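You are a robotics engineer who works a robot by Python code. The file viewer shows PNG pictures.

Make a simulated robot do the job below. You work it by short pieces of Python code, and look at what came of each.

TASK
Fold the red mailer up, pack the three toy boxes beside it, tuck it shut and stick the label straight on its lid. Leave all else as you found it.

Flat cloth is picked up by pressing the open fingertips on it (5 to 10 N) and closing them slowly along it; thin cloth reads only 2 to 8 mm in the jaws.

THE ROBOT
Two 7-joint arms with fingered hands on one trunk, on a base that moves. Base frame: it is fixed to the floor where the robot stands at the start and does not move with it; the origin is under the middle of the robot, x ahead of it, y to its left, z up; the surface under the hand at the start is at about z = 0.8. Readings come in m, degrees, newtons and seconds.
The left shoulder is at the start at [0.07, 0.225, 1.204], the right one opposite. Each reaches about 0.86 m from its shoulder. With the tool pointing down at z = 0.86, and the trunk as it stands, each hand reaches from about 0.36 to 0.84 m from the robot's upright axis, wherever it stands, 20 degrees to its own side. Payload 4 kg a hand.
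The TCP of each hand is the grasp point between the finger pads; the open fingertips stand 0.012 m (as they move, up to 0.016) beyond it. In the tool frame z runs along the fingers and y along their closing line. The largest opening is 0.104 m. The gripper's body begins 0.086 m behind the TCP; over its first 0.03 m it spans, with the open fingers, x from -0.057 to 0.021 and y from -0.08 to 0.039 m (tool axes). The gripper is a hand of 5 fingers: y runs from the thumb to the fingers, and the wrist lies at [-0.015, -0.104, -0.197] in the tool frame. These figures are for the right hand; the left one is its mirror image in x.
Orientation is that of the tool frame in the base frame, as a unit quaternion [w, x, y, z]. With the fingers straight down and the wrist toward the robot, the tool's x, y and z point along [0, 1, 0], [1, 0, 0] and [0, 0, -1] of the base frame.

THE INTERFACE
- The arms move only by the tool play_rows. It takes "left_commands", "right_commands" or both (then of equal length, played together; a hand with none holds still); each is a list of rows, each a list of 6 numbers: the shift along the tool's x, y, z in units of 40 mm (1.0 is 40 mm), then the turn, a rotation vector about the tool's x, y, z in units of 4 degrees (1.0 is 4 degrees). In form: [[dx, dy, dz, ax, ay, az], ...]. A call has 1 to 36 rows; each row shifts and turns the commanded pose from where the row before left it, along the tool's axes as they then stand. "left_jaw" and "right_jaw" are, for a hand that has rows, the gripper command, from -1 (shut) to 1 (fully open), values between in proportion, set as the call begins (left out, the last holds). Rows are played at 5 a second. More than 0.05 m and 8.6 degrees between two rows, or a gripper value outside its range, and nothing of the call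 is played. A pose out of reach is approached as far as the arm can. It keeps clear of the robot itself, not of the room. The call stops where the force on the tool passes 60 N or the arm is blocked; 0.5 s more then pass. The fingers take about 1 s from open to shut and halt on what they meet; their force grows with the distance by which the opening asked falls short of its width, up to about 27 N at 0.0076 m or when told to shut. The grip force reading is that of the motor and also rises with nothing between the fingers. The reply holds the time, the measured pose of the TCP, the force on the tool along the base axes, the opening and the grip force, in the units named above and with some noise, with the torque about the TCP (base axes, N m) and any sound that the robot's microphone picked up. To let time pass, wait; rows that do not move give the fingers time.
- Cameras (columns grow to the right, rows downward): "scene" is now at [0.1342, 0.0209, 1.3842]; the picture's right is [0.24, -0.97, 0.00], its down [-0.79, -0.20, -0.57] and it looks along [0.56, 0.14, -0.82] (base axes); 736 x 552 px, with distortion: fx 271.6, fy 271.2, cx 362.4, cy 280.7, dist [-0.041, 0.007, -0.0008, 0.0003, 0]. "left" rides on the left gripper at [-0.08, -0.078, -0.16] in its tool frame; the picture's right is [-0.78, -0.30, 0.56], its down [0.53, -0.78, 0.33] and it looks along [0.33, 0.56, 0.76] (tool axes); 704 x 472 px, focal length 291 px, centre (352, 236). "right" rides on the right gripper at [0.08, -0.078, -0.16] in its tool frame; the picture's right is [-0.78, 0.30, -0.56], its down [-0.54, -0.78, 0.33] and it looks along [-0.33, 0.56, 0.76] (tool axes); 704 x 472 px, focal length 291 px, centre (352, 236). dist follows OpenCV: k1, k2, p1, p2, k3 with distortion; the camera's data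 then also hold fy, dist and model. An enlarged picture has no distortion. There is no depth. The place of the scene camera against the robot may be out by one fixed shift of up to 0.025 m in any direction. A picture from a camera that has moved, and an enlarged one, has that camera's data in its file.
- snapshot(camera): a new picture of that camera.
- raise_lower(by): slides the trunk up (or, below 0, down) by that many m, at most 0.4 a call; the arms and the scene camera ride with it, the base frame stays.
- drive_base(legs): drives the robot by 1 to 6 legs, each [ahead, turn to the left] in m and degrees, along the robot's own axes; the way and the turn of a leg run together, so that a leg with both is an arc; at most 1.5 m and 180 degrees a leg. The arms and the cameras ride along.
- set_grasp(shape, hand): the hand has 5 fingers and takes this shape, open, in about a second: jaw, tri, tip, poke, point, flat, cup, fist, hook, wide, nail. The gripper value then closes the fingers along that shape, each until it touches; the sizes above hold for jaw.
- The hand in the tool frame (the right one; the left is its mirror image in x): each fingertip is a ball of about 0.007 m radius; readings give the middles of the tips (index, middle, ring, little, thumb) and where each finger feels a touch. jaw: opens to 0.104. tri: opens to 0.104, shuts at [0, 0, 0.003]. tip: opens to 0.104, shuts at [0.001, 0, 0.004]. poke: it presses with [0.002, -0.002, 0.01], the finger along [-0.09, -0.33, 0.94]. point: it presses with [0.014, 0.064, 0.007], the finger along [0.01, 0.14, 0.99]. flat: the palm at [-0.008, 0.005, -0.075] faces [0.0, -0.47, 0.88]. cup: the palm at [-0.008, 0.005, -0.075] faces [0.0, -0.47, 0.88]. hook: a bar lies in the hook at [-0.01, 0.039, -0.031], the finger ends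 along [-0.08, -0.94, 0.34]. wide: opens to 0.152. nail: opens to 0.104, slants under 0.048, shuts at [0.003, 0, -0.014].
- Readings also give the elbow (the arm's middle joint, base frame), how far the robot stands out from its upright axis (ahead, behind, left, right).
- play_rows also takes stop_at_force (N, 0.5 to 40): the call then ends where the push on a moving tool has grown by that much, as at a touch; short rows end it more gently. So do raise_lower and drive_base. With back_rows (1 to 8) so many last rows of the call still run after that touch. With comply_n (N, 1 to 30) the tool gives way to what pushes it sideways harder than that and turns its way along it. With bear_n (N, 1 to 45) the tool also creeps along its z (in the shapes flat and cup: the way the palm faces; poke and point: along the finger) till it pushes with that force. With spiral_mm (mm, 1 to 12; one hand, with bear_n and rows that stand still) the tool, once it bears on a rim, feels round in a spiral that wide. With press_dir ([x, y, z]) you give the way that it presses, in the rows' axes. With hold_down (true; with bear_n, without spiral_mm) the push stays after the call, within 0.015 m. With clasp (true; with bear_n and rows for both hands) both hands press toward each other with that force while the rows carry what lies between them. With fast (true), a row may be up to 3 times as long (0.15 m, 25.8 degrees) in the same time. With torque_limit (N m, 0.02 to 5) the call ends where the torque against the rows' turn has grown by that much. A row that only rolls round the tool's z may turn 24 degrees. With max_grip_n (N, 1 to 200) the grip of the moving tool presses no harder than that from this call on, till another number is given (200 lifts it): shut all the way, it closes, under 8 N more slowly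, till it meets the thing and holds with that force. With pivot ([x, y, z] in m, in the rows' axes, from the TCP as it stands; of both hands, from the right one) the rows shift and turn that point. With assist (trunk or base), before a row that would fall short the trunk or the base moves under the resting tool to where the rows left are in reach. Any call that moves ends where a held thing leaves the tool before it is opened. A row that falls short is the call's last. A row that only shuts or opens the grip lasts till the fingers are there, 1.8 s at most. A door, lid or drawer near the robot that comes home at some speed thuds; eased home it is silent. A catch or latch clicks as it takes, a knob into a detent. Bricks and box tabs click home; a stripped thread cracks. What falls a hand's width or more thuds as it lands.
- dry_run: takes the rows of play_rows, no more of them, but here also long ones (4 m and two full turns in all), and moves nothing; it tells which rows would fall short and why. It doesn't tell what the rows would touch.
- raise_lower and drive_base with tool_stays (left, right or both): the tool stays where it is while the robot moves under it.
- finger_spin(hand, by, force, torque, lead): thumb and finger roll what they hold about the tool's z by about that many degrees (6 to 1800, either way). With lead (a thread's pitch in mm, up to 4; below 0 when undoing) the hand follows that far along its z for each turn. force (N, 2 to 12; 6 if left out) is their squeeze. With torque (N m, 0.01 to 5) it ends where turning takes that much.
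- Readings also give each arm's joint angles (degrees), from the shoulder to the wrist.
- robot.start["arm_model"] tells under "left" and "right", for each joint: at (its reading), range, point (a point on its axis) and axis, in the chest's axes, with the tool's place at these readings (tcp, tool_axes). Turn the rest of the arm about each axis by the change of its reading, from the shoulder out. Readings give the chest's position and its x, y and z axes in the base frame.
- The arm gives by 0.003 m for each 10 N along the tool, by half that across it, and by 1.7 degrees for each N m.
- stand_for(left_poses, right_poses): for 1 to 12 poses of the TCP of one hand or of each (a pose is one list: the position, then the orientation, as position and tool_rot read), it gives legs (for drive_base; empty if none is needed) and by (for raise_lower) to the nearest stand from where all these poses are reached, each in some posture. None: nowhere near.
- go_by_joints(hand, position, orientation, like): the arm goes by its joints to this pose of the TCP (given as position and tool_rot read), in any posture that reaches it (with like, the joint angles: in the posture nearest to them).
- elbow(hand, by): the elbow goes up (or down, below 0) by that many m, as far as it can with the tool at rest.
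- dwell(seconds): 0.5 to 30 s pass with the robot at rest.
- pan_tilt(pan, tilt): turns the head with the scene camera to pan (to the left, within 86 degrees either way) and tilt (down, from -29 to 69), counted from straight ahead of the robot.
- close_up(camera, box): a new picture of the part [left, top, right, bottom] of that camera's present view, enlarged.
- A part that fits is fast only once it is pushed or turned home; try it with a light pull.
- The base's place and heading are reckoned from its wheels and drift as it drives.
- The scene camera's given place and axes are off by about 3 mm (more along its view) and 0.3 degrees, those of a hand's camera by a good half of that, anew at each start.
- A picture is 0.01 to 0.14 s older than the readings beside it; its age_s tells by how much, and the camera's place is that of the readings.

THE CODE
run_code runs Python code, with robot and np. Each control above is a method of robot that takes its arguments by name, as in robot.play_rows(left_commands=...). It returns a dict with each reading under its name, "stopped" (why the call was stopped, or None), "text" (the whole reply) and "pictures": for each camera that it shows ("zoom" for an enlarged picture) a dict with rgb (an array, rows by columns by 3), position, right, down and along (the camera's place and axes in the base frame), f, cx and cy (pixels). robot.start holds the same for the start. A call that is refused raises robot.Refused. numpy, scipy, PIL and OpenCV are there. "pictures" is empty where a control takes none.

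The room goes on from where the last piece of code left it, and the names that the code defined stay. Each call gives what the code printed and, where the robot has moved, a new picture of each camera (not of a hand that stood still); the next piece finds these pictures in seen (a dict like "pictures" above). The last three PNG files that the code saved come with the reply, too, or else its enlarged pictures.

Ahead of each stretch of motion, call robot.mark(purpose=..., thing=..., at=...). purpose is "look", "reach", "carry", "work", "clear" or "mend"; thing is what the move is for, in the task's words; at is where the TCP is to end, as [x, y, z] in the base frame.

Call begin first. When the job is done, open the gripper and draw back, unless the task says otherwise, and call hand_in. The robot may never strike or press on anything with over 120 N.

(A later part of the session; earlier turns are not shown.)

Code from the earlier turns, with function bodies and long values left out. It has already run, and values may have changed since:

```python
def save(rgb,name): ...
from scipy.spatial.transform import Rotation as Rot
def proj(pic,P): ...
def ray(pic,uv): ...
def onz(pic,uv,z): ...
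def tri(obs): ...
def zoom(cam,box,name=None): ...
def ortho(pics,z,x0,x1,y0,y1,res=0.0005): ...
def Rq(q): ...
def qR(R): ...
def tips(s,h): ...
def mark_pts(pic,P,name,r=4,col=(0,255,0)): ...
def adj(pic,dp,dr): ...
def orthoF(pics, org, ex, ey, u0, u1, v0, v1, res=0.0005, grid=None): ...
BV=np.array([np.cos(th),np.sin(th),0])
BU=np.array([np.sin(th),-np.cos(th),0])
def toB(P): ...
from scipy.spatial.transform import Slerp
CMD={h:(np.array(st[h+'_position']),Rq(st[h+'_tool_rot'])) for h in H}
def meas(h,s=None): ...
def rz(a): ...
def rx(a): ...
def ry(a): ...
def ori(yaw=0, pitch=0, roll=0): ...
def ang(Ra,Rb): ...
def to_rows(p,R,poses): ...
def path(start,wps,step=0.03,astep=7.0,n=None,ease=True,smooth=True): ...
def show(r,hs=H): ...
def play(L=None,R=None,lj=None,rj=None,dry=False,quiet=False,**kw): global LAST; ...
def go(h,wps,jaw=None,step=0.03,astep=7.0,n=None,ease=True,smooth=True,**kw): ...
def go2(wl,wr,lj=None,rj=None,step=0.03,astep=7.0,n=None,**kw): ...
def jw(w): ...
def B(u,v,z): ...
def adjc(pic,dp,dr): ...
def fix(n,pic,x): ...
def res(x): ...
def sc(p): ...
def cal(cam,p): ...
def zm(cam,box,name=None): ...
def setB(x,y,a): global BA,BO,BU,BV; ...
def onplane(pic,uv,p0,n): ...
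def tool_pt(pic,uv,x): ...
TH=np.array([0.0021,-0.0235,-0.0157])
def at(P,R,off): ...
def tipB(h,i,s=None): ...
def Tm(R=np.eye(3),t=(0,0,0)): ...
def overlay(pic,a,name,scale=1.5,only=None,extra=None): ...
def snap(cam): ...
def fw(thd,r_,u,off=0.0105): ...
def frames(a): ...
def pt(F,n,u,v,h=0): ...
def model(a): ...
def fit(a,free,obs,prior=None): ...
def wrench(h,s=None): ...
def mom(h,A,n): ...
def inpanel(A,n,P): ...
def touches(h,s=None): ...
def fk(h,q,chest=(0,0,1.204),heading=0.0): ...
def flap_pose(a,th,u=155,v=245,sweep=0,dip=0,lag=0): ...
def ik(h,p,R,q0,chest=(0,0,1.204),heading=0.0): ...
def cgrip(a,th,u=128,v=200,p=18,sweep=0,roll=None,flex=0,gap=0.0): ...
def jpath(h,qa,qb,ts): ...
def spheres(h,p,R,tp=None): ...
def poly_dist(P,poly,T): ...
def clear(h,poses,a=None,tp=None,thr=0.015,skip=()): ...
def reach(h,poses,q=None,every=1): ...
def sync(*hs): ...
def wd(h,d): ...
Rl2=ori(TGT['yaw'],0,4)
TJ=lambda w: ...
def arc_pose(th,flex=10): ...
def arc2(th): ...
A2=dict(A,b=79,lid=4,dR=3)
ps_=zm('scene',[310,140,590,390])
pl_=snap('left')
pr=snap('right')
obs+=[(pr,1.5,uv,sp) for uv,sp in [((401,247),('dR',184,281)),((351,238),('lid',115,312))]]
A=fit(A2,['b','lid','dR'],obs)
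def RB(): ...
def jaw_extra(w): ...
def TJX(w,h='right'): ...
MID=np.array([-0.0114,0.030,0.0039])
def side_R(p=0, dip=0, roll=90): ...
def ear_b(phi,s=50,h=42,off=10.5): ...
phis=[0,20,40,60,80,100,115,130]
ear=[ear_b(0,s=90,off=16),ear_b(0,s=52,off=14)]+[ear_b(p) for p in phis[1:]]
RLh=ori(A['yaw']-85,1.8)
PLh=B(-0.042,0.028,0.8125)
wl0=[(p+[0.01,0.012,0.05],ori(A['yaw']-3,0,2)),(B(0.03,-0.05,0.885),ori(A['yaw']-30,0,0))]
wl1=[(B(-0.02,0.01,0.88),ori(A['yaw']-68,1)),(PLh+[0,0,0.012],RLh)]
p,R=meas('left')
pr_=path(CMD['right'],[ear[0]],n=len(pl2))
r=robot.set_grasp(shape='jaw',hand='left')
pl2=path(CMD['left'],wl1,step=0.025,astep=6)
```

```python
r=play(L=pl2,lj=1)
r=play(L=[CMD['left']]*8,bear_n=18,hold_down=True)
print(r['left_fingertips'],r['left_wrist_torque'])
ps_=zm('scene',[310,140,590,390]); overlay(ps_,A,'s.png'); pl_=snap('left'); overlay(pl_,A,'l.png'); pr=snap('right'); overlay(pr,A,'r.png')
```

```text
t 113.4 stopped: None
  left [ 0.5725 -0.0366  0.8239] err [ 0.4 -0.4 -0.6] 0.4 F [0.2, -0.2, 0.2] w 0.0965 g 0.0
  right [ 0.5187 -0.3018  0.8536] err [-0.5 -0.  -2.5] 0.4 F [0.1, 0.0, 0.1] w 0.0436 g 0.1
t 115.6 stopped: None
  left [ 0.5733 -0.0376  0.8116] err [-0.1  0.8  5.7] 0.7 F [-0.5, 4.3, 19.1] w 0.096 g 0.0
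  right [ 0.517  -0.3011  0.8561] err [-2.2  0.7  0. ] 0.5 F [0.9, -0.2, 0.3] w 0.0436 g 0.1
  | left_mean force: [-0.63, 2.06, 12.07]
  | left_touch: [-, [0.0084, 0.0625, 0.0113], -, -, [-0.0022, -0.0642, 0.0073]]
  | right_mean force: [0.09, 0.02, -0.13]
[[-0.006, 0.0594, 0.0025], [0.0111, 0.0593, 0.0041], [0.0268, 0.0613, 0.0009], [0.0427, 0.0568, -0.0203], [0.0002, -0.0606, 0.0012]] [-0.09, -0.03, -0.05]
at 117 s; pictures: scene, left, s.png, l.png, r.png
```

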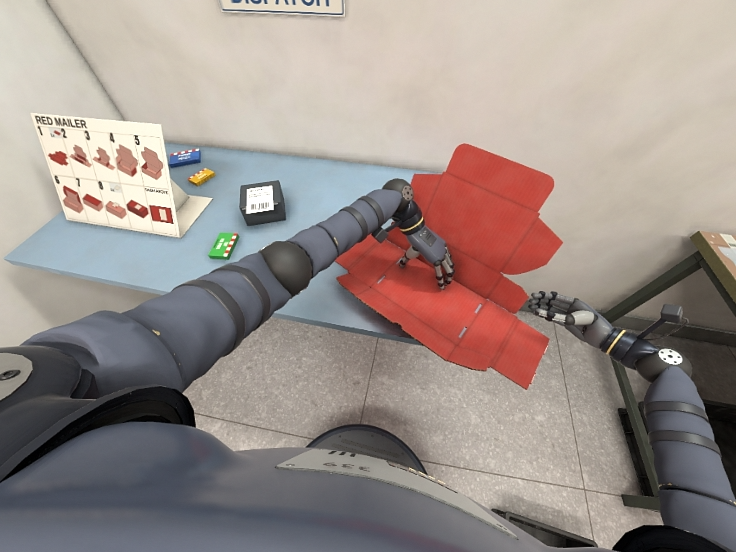

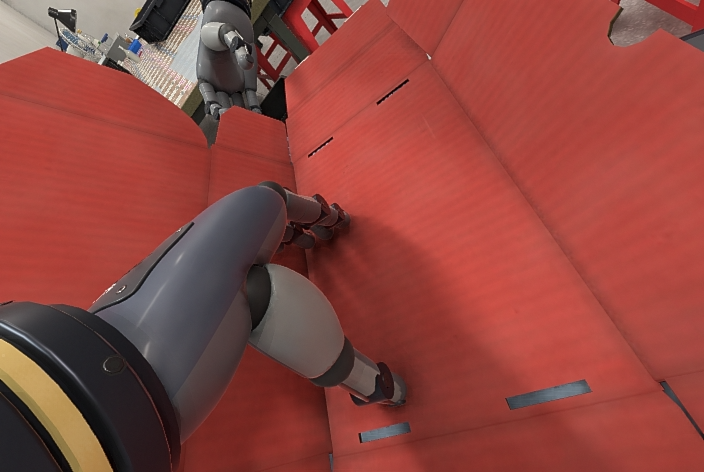

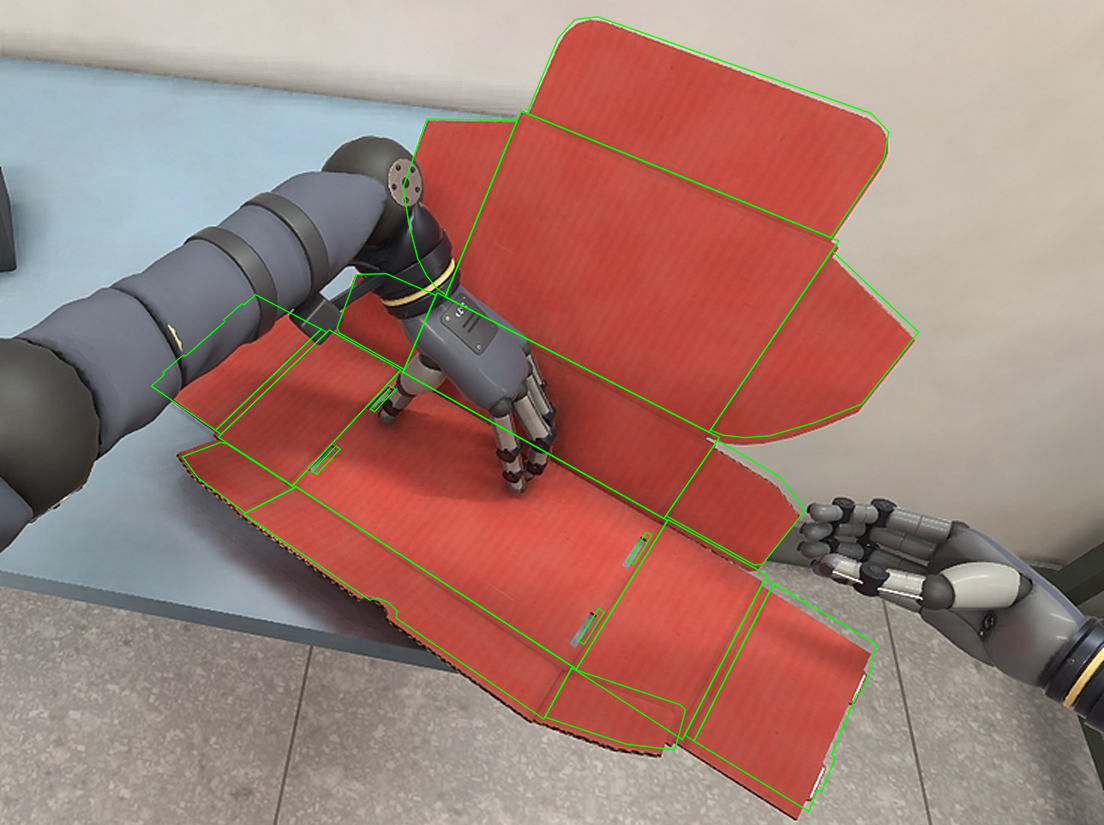

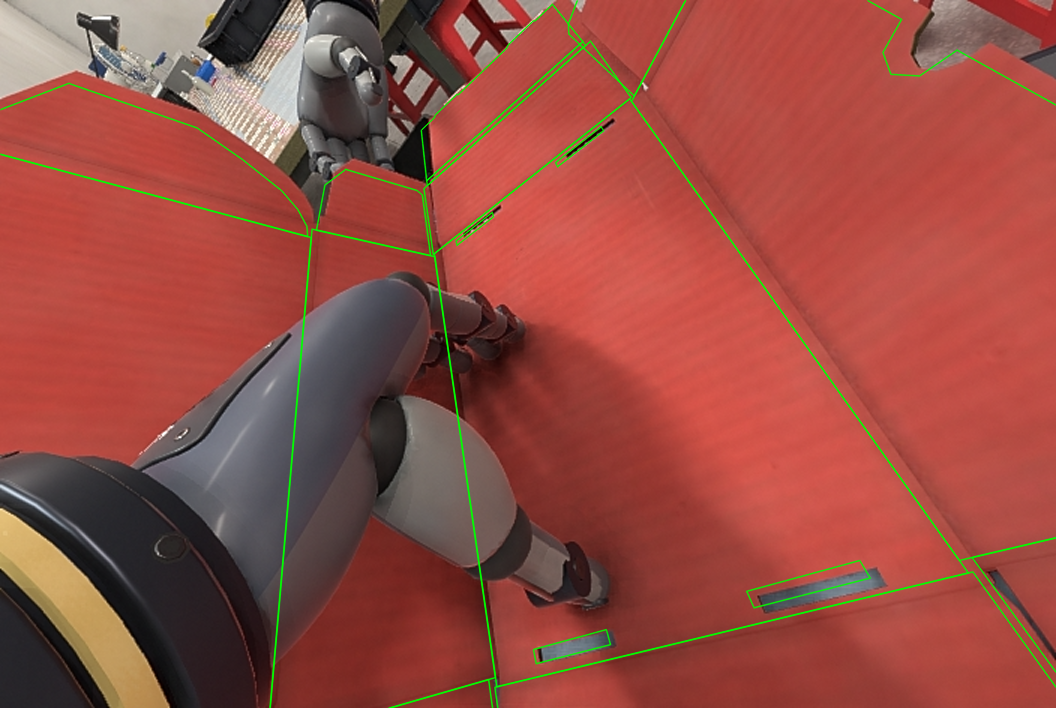

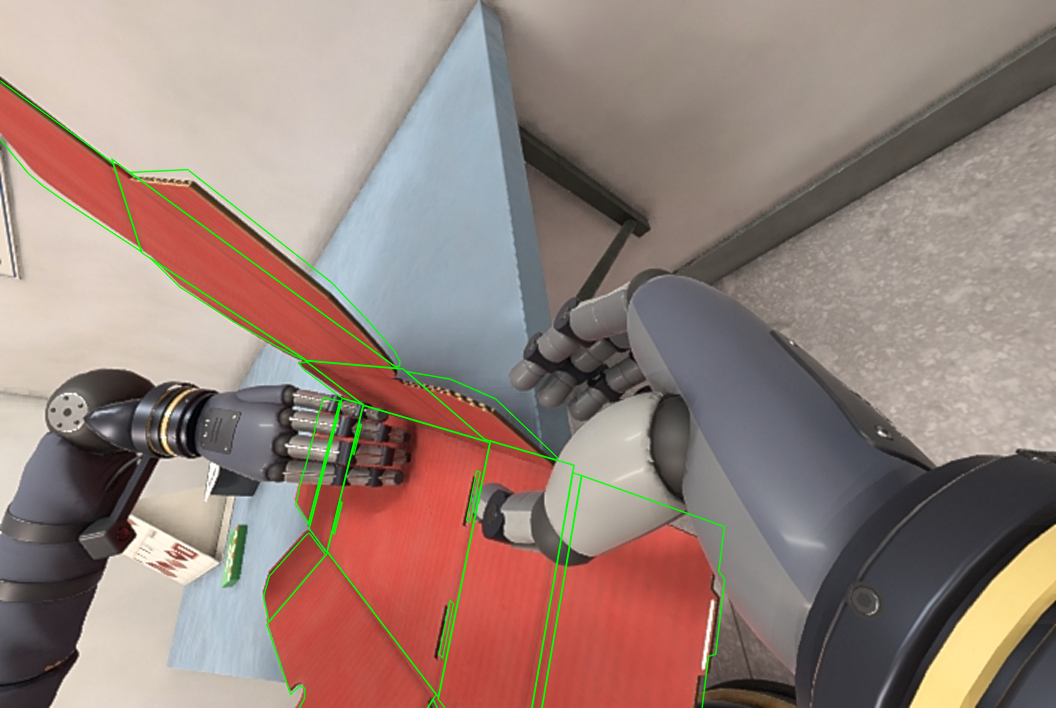

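```python
obs=[(ps_,1.5,uv,sp) for uv,sp in [((914,341),('dR',184,281)),((799,521),('bR',198,139)),((834,247),('lid',115,312)),((869,654),('iR',287.5,73.5)),((797,818),('iR',287.5,-73.5)),((635,553),('base',119.6,42)),((584,631),('base',119.6,-42)),((322,461),('base',-119.6,-42)),((177,456),('fL',-198,-139)),((661,753),('fR',198,-139))]]
A=fit(A,['x','y','yaw','b','f','fR'],obs); setB(A['x'],A['y'],A['yaw'])
ear=[ear_b(0,s=52,off=14)]+[ear_b(p) for p in phis[1:]]
robot.mark(purpose='work',thing='back right ear of the red mailer (fold it in)',at=[float(x) for x in ear[-1][0]])
ps=path(CMD['right'],ear,step=0.012,astep=4); ps+=[ps[-1]]*3
r=play(R=ps)
A2=dict(A,bR=130)
print(mom('right',A2,'bR'),[None if t is None else inpanel(A2,'bR',t) for t in touches('right')])
ps_=zm('scene',[400,230,560,390]); overlay(ps_,A2,'s.png'); pl_=snap('left'); overlay(pl_,A2,'l.png')
```

```text
{'x': 0.5255, 'y': -0.0585, 'z': 0.803, 'yaw': -25.6, 'f': 30.8, 'fR': 20.4, 'tx': 0, 'ty': 0, 'b': 65.2, 'oR': 0, 'lid': 4.2, 'dR': 1.9}
[0.5 2.4 0.8 1.1 1.3 0.9 1.  1.1 0.8 0.4]
t 122.6 stopped: None
  left [ 0.5733 -0.0376  0.8117] err [-0.1  0.8  5.8] 0.6 F [-0.8, 3.9, 18.8] w 0.0941 g 0.1
  right [ 0.5073 -0.1607  0.8749] err [-0.8 -2.6 -0.6] 0.5 F [-0.7, 0.2, 0.1] w 0.0448 g 0.1
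  | left_mean force: [-1.09, 4.29, 18.07]
  | left_touch: [-, [0.0084, 0.0624, 0.0113], -, -, [-0.0035, -0.0666, 0.0074]]
  | right_mean force: [-0.27, -0.15, 0.28]
  | right_touch: [[0.0094, 0.0313, 0.0118], -, -, -, -]
-0.04734240270062161 [array([181.7, 138.9,  -4.7]), None, None, None, None]
at 124 s; pictures: scene, right, s.png, l.png
```

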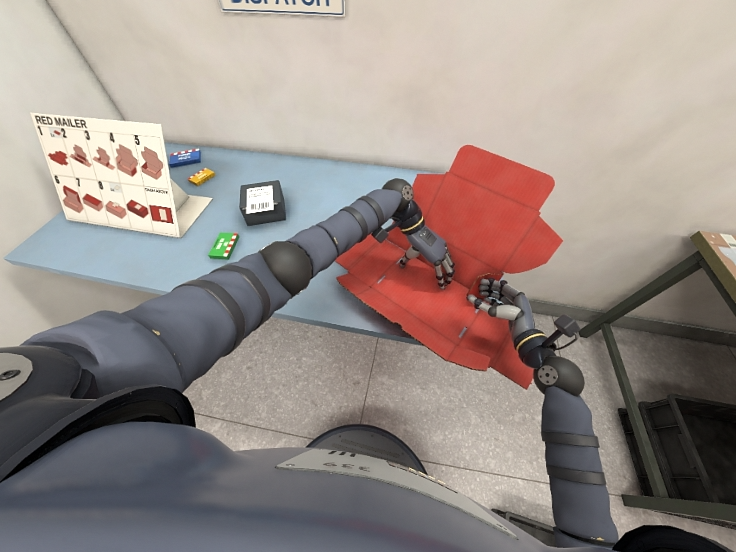

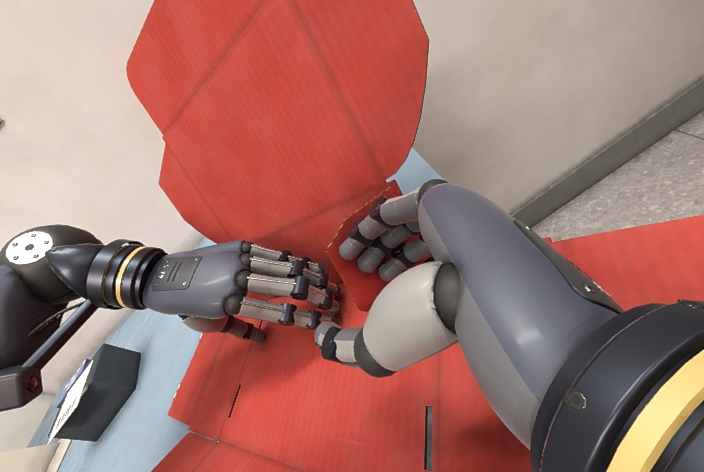

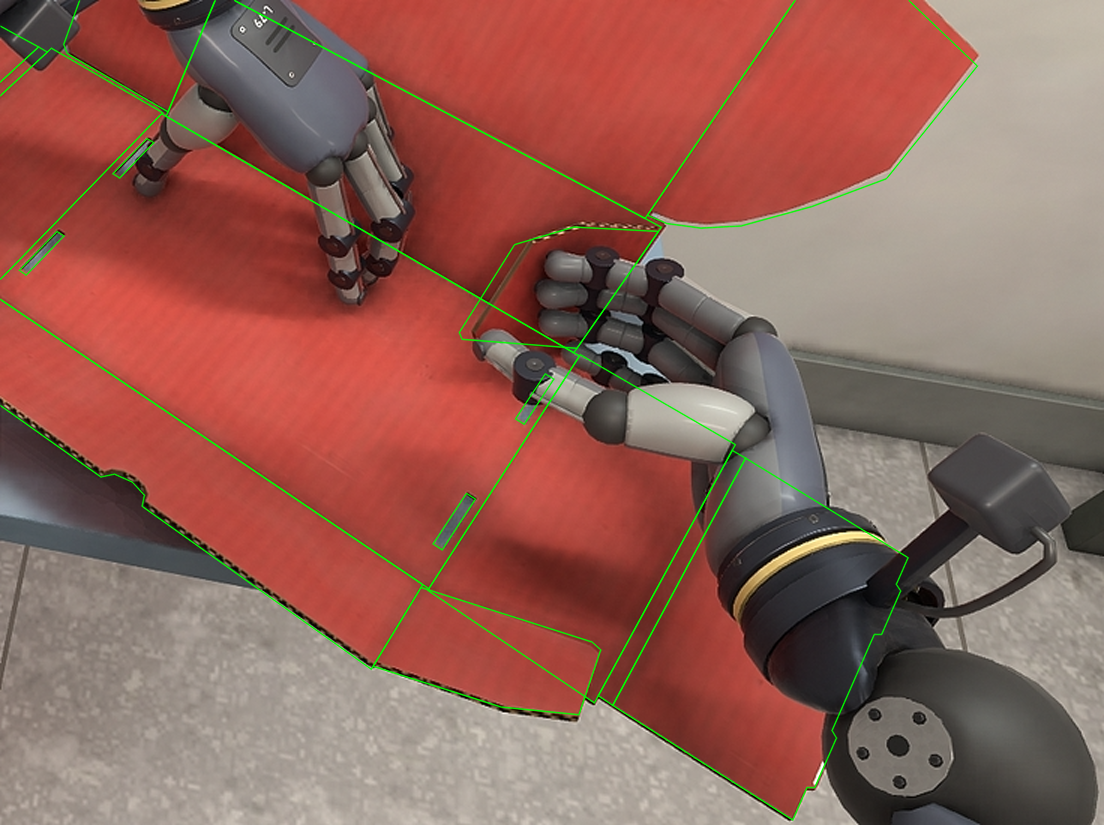

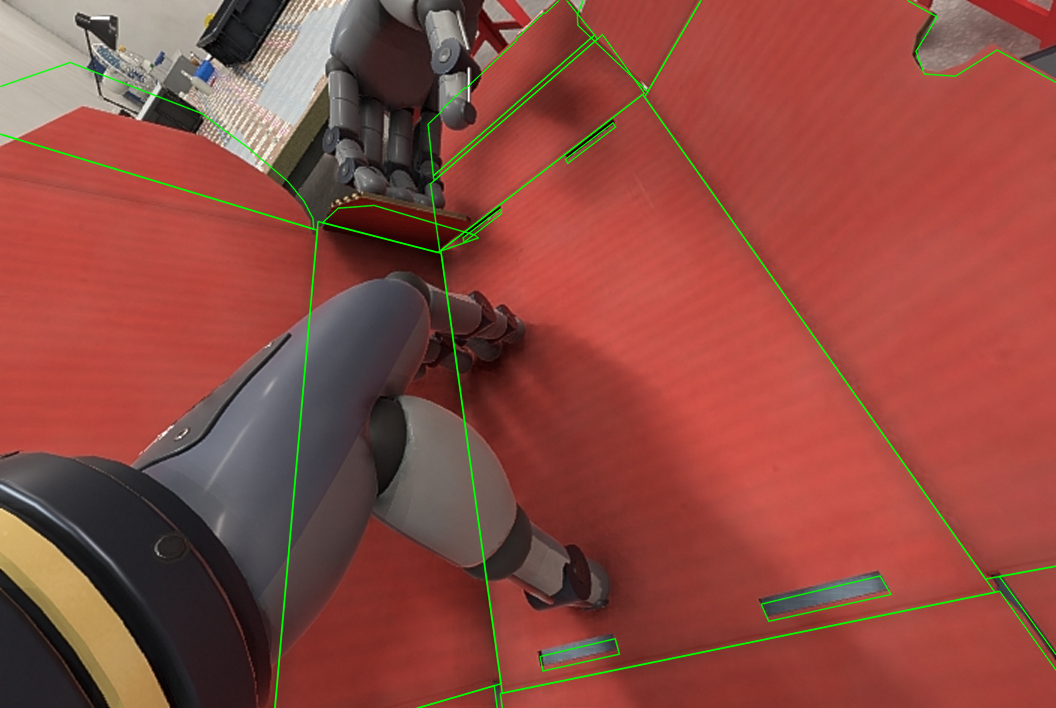

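```python
def fw_pose(th,r_=0.066,u=0.085,off=0.0115):
    k=np.clip((th-30)/100,0,1); R=ori(A['yaw']+42-28*k,26-12*np.clip((th-90)/60,0,1))
    return at(fw(th,r_,u,off),R,TH)
TN=[[0.0023,0.0221,-0.0138],[-0.0088,-0.004,-0.0471],[-0.0247,-0.0064,-0.0546],[-0.037,-0.0077,-0.062],[0.0021,-0.0235,-0.0157],[0.002,-0.044,-0.021],[0.002,0.038,-0.019],[0.003,0.047,-0.039],[-0.012,0.012,-0.026],[-0.012,0.032,-0.036],[-0.029,0.008,-0.034],[-0.029,0.028,-0.042],[-0.044,0.02,-0.05]]
ths=[29,40,55,70,90,110,125,140,155,165]
fa=[fw_pose(t) for t in ths]; pre=fw_pose(24,r_=0.098)
clear('right',[pre]+fa,[dict(A,bR=65)]+[dict(A,f=t,bR=65) for t in ths],tp=TN,thr=0.008)
SL=spheres('left',*meas('left'),tp=TJX(0.104,'left'))
for t,ps in zip(ths,fa):
    SR=spheres('right',*ps,tp=TN); print(t,sorted([(round(1000*(np.linalg.norm(SL[a][0]-SR[c][0])-SL[a][1]-SR[c][1])),a,c) for a in SL for c in SR])[:1],end=' ')
clear('left',[meas('left')],dict(A,f=165),tp=TJX(0.104,'left'),thr=0.015)
p,R=ear_b(130); sl=Slerp([0,1],Rot.from_matrix([R,pre[1]]))
hov=(pre[0]+[0.0,-0.015,0.05],pre[1])
wout=[(p+BU*0.05-BV*0.01,R),(p+BU*0.095-BV*0.04+[0,0,0.02],sl(0.15).as_matrix()),(B(0.18,-0.12,0.915),sl(0.7).as_matrix()),hov]
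ps=[ear_b(135),ear_b(140)]; ps+=path(ps[-1],wout,step=0.025,astep=7)
clear('right',ps[4:],dict(A,bR=65),tp=TJX(0.045),thr=0.01)
play(R=ps+[pre]+fa[:3],dry=True);
```

```text
right clear: {'tip0/f': (-1, 0), 'tip8/f': (5, 0), 'tip4/f': (-1, 10), 'tip5/f': (5, 10)}
29 [(121, 'tip5', 'tip6')] 40 [(115, 'tip5', 'tip6')] 55 [(105, 'tip5', 'tip6')] 70 [(94, 'tip5', 'tip6')] 90 [(79, 'tip5', 'tip6')] 110 [(60, 'tip5', 'tip6')] 125 [(47, 'tip5', 'tip6')] 140 [(37, 'tip5', 'tip6')] 155 [(32, 'tip5', 'tip6')] 165 [(32, 'tip5', 'tip6')] left clear: {'tip0/table': (3, 0), 'tip0/base': (0, 0), 'tip1/table': (2, 0), 'tip1/base': (-1, 0), 'tip2/table': (6, 0), 'tip2/base': (3, 0), 'tip2/b': (7, 0), 'tip3/b': (0, 0), 'tip4/table': (0, 0), 'tip4/base': (-3, 0), 'tip8/b': (11, 0)}
right clear: {'tip0/bR': (-3, 1), 'tip1/bR': (-5, 0), 'tip2/bR': (-4, 0)}
right hand would fall short: row 13, 14, 15, 16, 17, 18, 19, 20 (row 13: joint 4 at its end (1 is at the shoulder); short by 0.006 m and 2.0 degrees; another posture of the arm reaches the last pose; with assist the robot looks for a place from which the rows are in reach)
right fingertips at the last pose, as now bent (base frame): [[0.43, -0.068, 0.855], [0.432, -0.085, 0.853], [0.434, -0.102, 0.856], [0.433, -0.116, 0.869], [0.377, -0.083, 0.828]]
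at 126 s; pictures: scene
```

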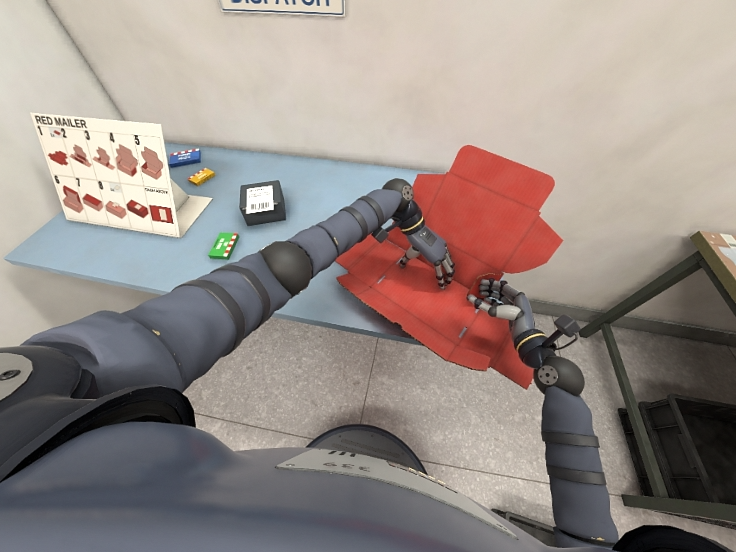

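```python
def wrist(h,ps): return ps[0]+ps[1]@np.array([-0.015 if h=='right' else 0.015,-0.104,-0.197])
def dry(h,poses):
    r=robot.dry_run(**{h+'_commands':to_rows(*CMD[h],poses)}); return r['text'].split('\n')[0]
def fw_pose(th,r_=0.067,u=0.078,off=0.0115,y0=46):
    k=np.clip((th-30)/100,0,1); R=ori(A['yaw']+y0-(y0-14)*k,34-8*np.clip((th-30)/40,0,1)-12*np.clip((th-90)/60,0,1))
    return at(fw(th,r_,u,off),R,TH)
for y0 in(35,46,56):
    pre=fw_pose(27,r_=0.094,y0=y0); fa=[fw_pose(t,y0=y0) for t in ths]
    p,R=ear_b(130); sl=Slerp([0,1],Rot.from_matrix([R,pre[1]]))
    wout=[(p+BU*0.05-BV*0.01,R),(p+BU*0.075-BV*0.035+[0,0,0.012],sl(0.2).as_matrix()),(B(0.13,-0.08,0.895),sl(0.65).as_matrix()),(B(0.075,-0.14,0.885),sl(0.95).as_matrix()),(pre[0]+[-0.005,0,0.03],pre[1])]
    ps=[ear_b(135),ear_b(140)]; ps+=path(ps[-1],wout,step=0.025,astep=7)
    print(y0,np.round([np.linalg.norm(wrist('right',q)-[0.07,-0.225,1.204]) for q in ps+[pre]],2),wrist('right',pre))
    print(dry('right',ps+[pre]+fa))
    clear('right',ps[5:],dict(A,bR=65),tp=TJX(0.045),thr=0.008)
    clear('right',[pre]+fa,[dict(A,bR=65)]+[dict(A,f=t,bR=65) for t in ths],tp=TN,thr=0.006)
```

```text
35 [0.39 0.39 0.38 0.38 0.37 0.36 0.34 0.33 0.31 0.3  0.28 0.27 0.26 0.25 0.25 0.25 0.26 0.27 0.28 0.31] [ 0.1772 -0.1007  0.9392]
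every row is in reach
right clear: {'tip0/bR': (-8, 0), 'tip1/bR': (-5, 0), 'tip2/bR': (6, 0)}
right clear: {'tip4/f': (-1, 10), 'tip5/f': (5, 10)}
46 [0.39 0.39 0.38 0.38 0.37 0.36 0.35 0.33 0.32 0.31 0.29 0.28 0.27 0.26 0.25 0.25 0.26 0.27 0.28 0.31] [ 0.1887 -0.131   0.9392]
every row is in reach
right clear: {'tip0/bR': (-7, 0), 'tip1/bR': (-5, 0), 'tip2/bR': (6, 0)}
right clear: {'tip4/f': (-1, 10), 'tip5/f': (5, 10)}
56 [0.39 0.39 0.38 0.38 0.37 0.36 0.35 0.34 0.33 0.32 0.31 0.3  0.29 0.28 0.27 0.26 0.26 0.26 0.27 0.28 0.3 ] [ 0.204  -0.1562  0.9392]
every row is in reach
right clear: {'tip0/bR': (-7, 0), 'tip1/bR': (-6, 0), 'tip2/bR': (5, 0)}
right clear: {'tip4/f': (-1, 10), 'tip5/f': (5, 10)}
at 131 s; pictures: scene
```

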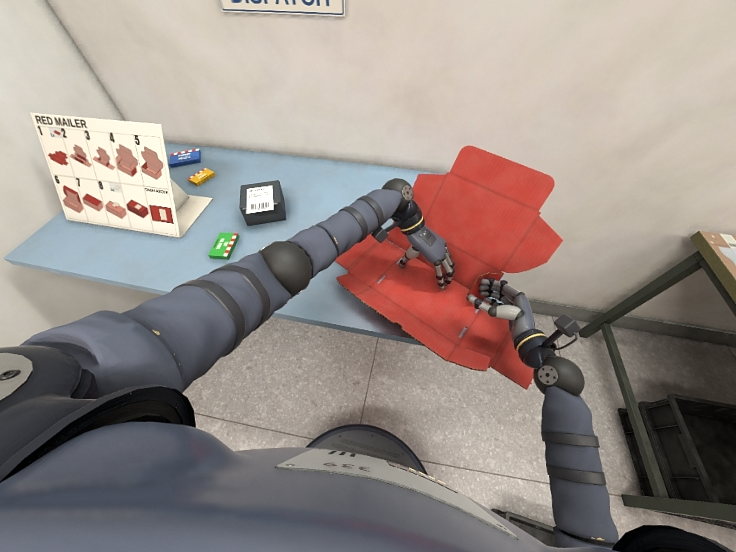

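```python
pre=fw_pose(27,r_=0.094,y0=44); fa=[fw_pose(t,y0=44) for t in ths]
p,R=ear_b(130); sl=Slerp([0,1],Rot.from_matrix([R,pre[1]]))
wout=[(p+BU*0.05-BV*0.012,R),(p+BU*0.078-BV*0.045+[0,0,0.012],sl(0.2).as_matrix()),(B(0.135,-0.085,0.895),sl(0.65).as_matrix()),(B(0.075,-0.14,0.885),sl(0.95).as_matrix()),(pre[0]+[-0.005,0,0.03],pre[1])]
ps=[ear_b(135),ear_b(140),ear_b(141)]; ps+=path(ps[-1],wout,step=0.025,astep=7)
robot.mark(purpose='reach',thing='front wall of the red mailer',at=[float(x) for x in pre[0]])
r=play(R=ps)
r=robot.set_grasp(shape='nail',hand='right'); LAST=r
r=play(R=[CMD['right']]*4+path(CMD['right'],[pre],step=0.008),rj=jw(0.032))
print(r['right_fingertips'],[inpanel(A,'f',t) for t in tips(r,'right')[[0,4]]])
A2=dict(A,bR=68)
ps_=zm('scene',[370,230,560,400]); overlay(ps_,A2,'s.png'); pr=snap('right'); overlay(pr,A2,'r.png')
```

```text
t 135.3 stopped: None
  left [ 0.5732 -0.0378  0.8115] err [-0.2  0.6  5.6] 0.5 F [-0.9, 3.6, 18.2] w 0.0936 g 0.0
  right [ 0.3621 -0.0489  0.8628] err [-0.7  0.5 -1.3] 0.5 F [-0.3, 0.0, -0.7] w 0.0443 g 0.1
  | left_touch: [-, [0.0084, 0.0629, 0.0109], -, -, [-0.003, -0.0659, 0.0069]]
t 140.2 stopped: None
  left [ 0.5734 -0.0377  0.8119] err [0.  0.7 6. ] 0.6 F [-1.5, 4.4, 18.3] w 0.0938 g 0.1
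  right [ 0.3667 -0.0507  0.8321] err [-1.1 -1.3 -2. ] 0.4 F [0.5, 0.7, -1.0] w 0.0316 g 0.0
  | left_touch: [-, [0.0078, 0.0618, 0.0114], -, -, [-0.003, -0.0662, 0.007]]
[[0.0018, 0.0224, -0.0142], [-0.0093, -0.0032, -0.0474], [-0.0254, -0.0072, -0.0553], [-0.0363, -0.0076, -0.0612], [0.0019, -0.0237, -0.0154]] [array([  53. , -158.9,   14.6]), array([  79.8, -170.3,  -21.2])]
at 142 s; pictures: scene, right, s.png, r.png
```

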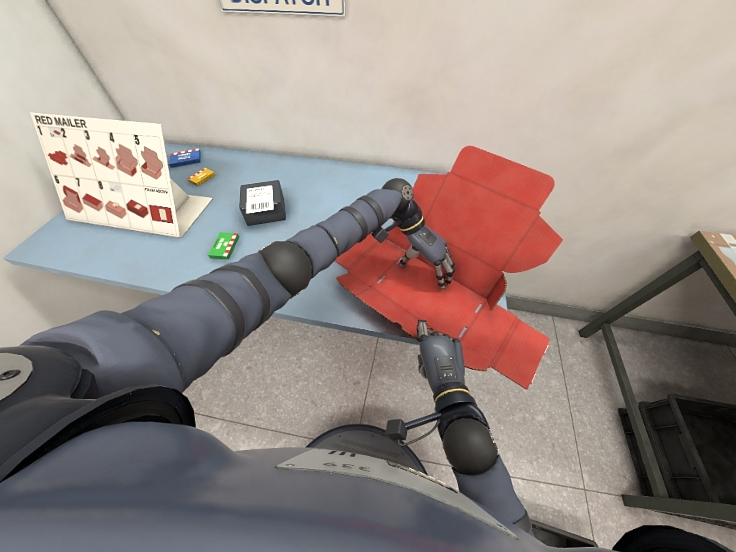

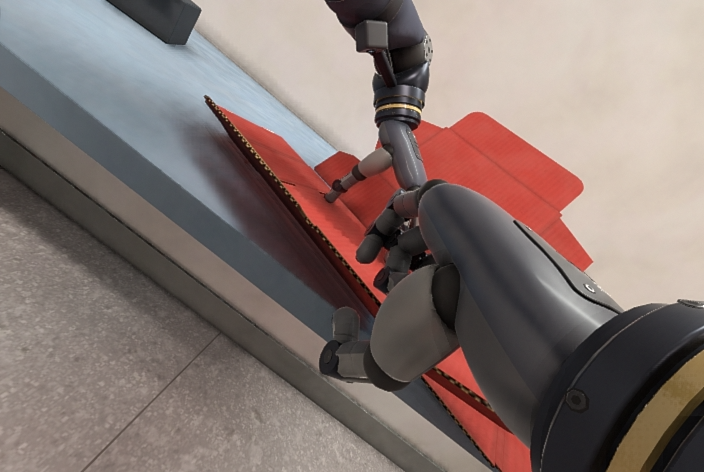

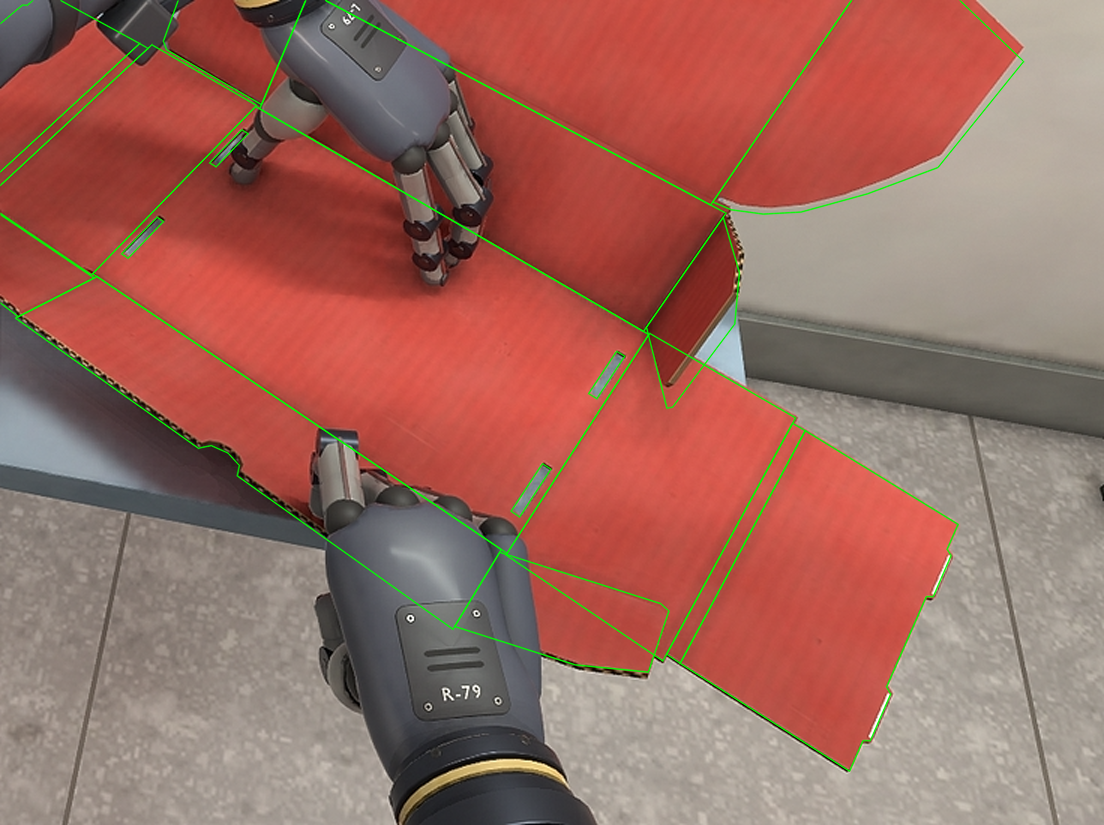

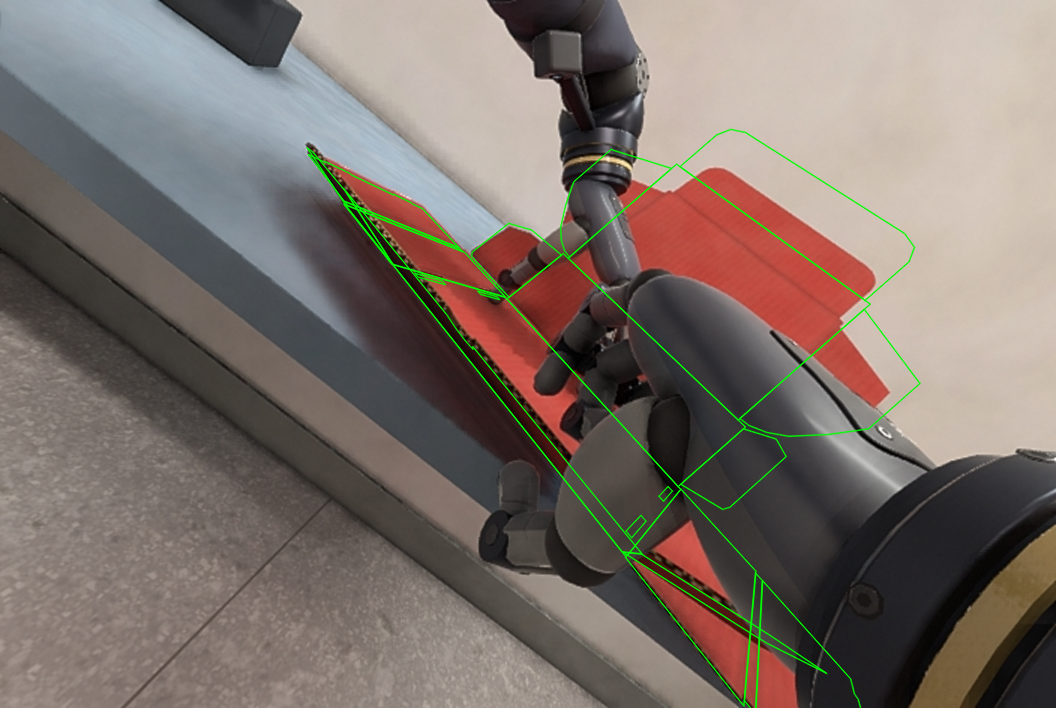

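```python
robot.mark(purpose='work',thing='front wall of the red mailer (overfold its crease)',at=[float(x) for x in fw_pose(135,y0=44)[0]])
w=[fw_pose(t,y0=44) for t in(28,40,55,70,90,108,125)]
ps=path(CMD['right'],w,step=0.010,astep=4); ps+=[ps[-1]]*4
r=play(R=ps)
A2=dict(A,bR=68,f=125,fR=5,b=58)
print(mom('right',A2,'f'),[None if t is None else inpanel(A2,'f',t) for t in touches('right')])
ps_=zm('scene',[310,190,560,400]); overlay(ps_,A2,'s.png'); pr=snap('right'); overlay(pr,A2,'r.png'); pl_=snap('left'); overlay(pl_,A2,'l.png')
```

```text
t 146.2 stopped: None
  left [ 0.5739 -0.0399  0.8136] err [ 0.5 -1.5  7.7] 1.5 F [5.2, -0.3, 19.2] w 0.0939 g 0.0
  right [ 0.4696 -0.112   0.859 ] err [-3.7  2.1  3.2] 0.9 F [-7.5, 2.2, 7.2] w 0.0319 g 0.0
  | left_mean force: [5.03, -0.43, 18.23]
  | left_touch: [-, [0.0077, 0.0628, 0.0114], -, -, [-0.0015, -0.064, 0.0082]]
  | right_mean force: [-9.03, 2.81, 7.7]
  | right_touch: [-, -, -, -, [-0.0021, -0.0187, -0.007]]
-0.8096284186341393 [None, None, None, None, array([  79.9, -144.1,   -5.2])]
at 148 s; pictures: scene, right, s.png, r.png, l.png
```

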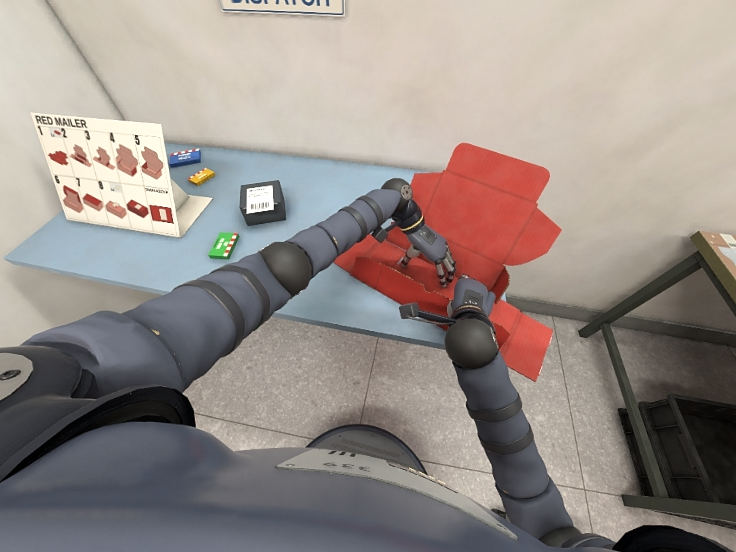

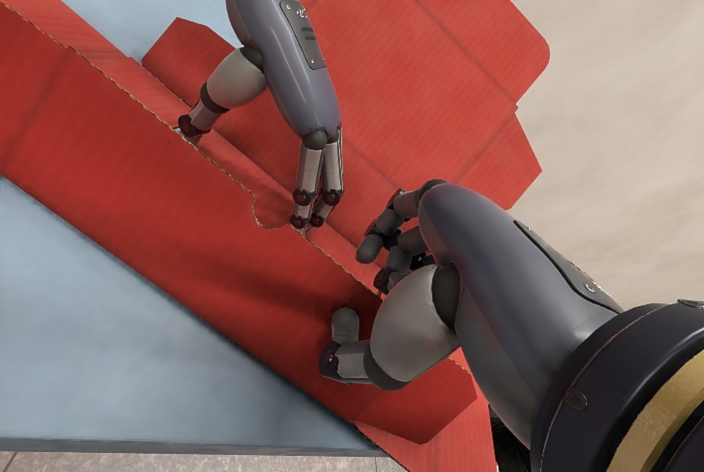

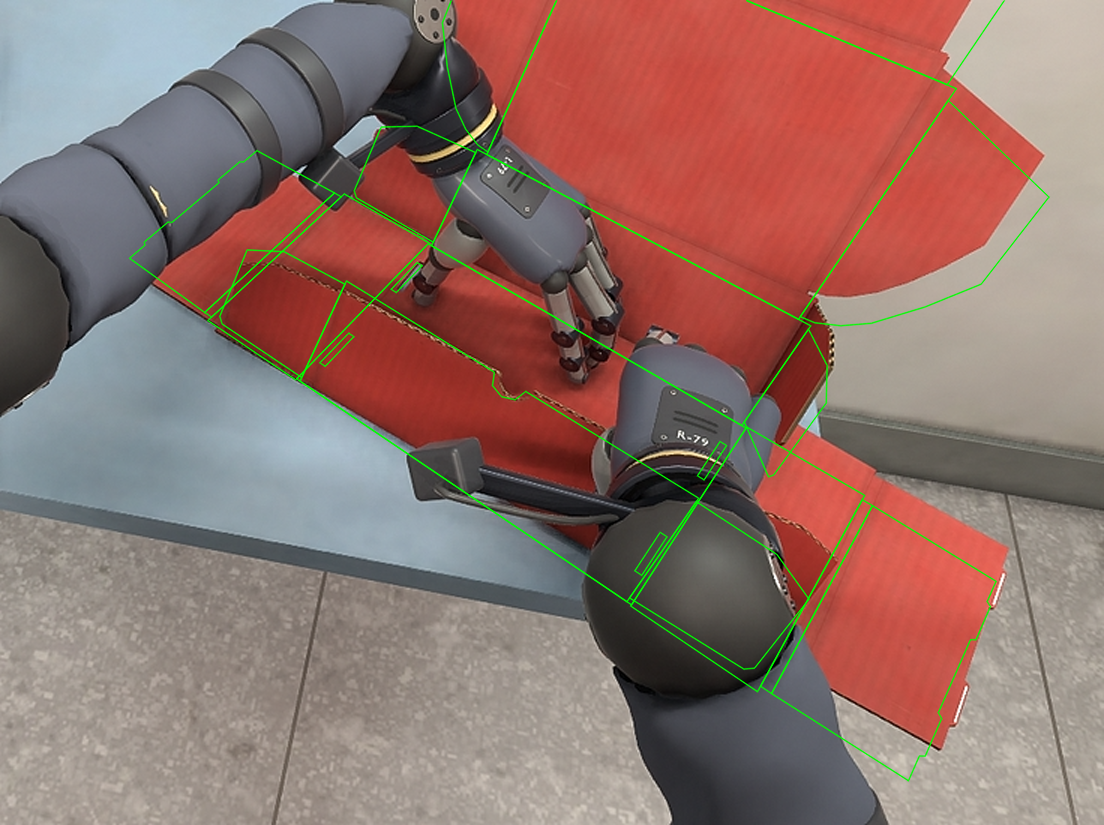

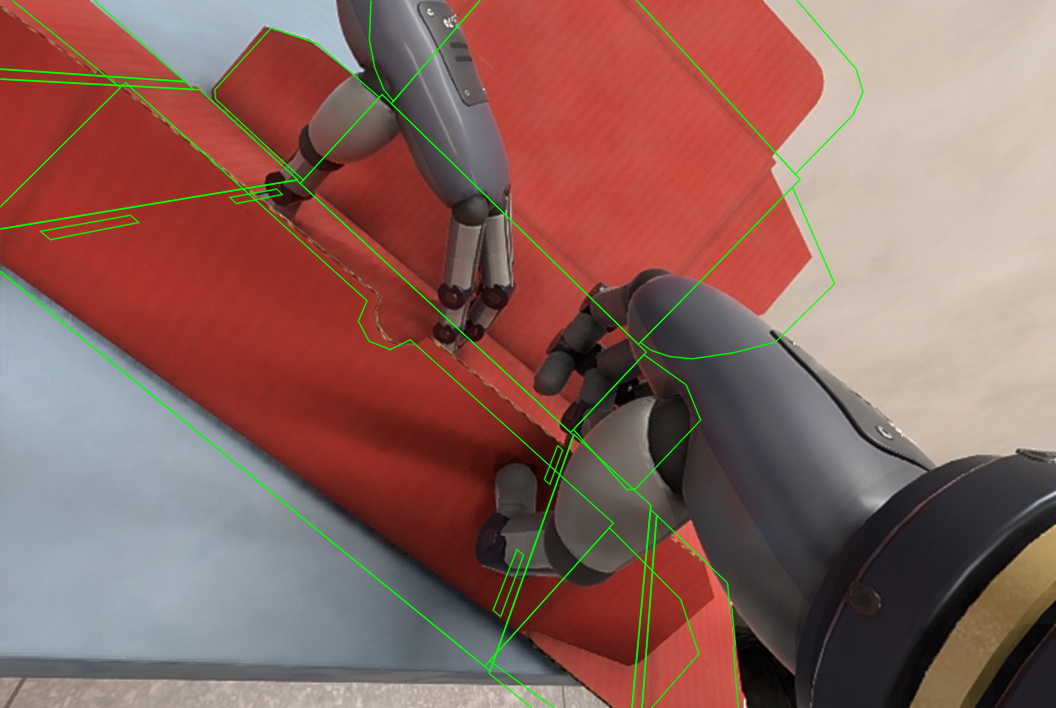

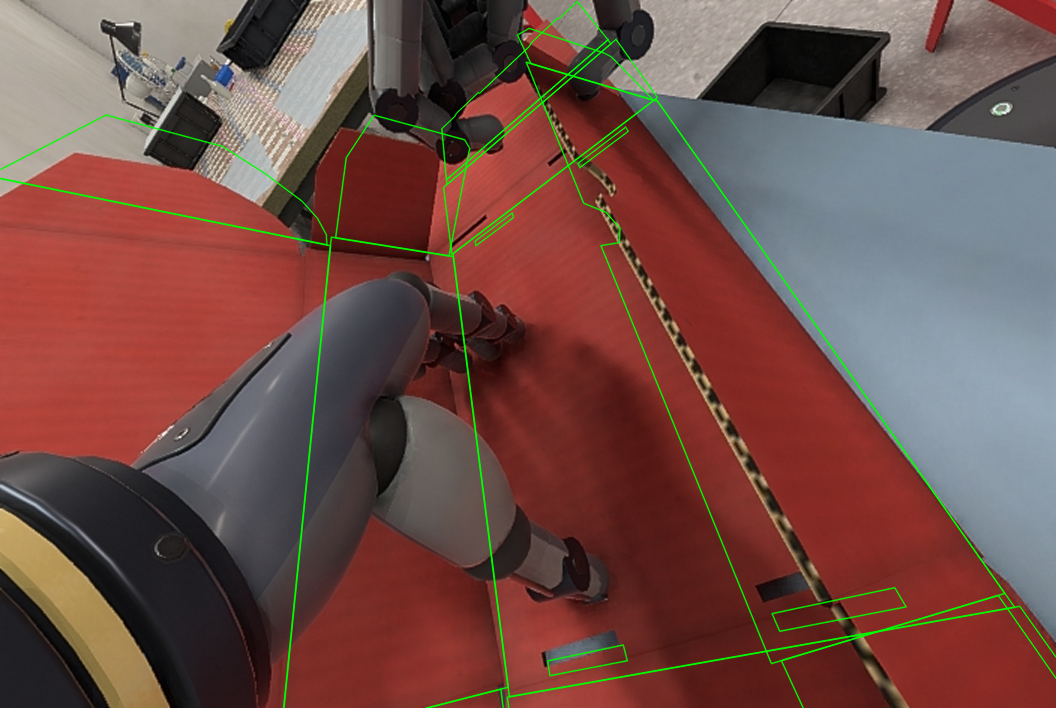

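```python
obs=[(ps_,1.5,uv,sp) for uv,sp in [((1043,155),('dR',184,281)),((948,55),('lid',115,312)),((1007,548),('iR',287.5,73.5)),((942,748),('iR',287.5,-73.5)),((872,467),('oR',205,80)),((836,557),('fR',198,-139,-1.5)),((532,390),('f',11,-157.5,-1.5)),((497,370),('f',-11,-157.5,-1.5)),((215,330),('fL',-194,-82,-3))]]
obs+=[(pr,1.5,uv,sp) for uv,sp in [((633,665),('fR',194,-82,-3)),((527,633),('fR',123,-82,-3)),((266,28),('bL',-198,139)),((812,257),('dR',184,281))]]
obs+=[(pl_,1.5,uv,sp) for uv,sp in [((580,648),('base',-119.6,42)),((600,200),('f',-11,-157.5,-1.5)),((613,192),('f',11,-157.5,-1.5)),((468,230),('base',119.6,42)),((340,128),('bR',198,139))]]
A3=fit(A2,['x','y','yaw','b','lid','f','fR','oR','bR'],obs)
overlay(pr,A3,'r.png'); z_=zm('right',[340,340,520,472],'n1.png'); z2_=zm('left',[330,0,470,140],'n2.png')
```

```text
{'x': 0.5337, 'y': -0.0669, 'z': 0.803, 'yaw': -21.5, 'f': 112.1, 'fR': 19.1, 'tx': 0, 'ty': 0, 'b': 55.0, 'oR': -1.5, 'lid': 5.9, 'dR': 1.9, 'bR': 63.3}
[ 5.7  5.3  2.8  2.   1.5  3.3  4.   5.7  8.8  8.8  2.9  2.   5.6  6.   1.3 30.6 10.1 10.3]
at 151 s; pictures: r.png, n1.png, n2.png
```

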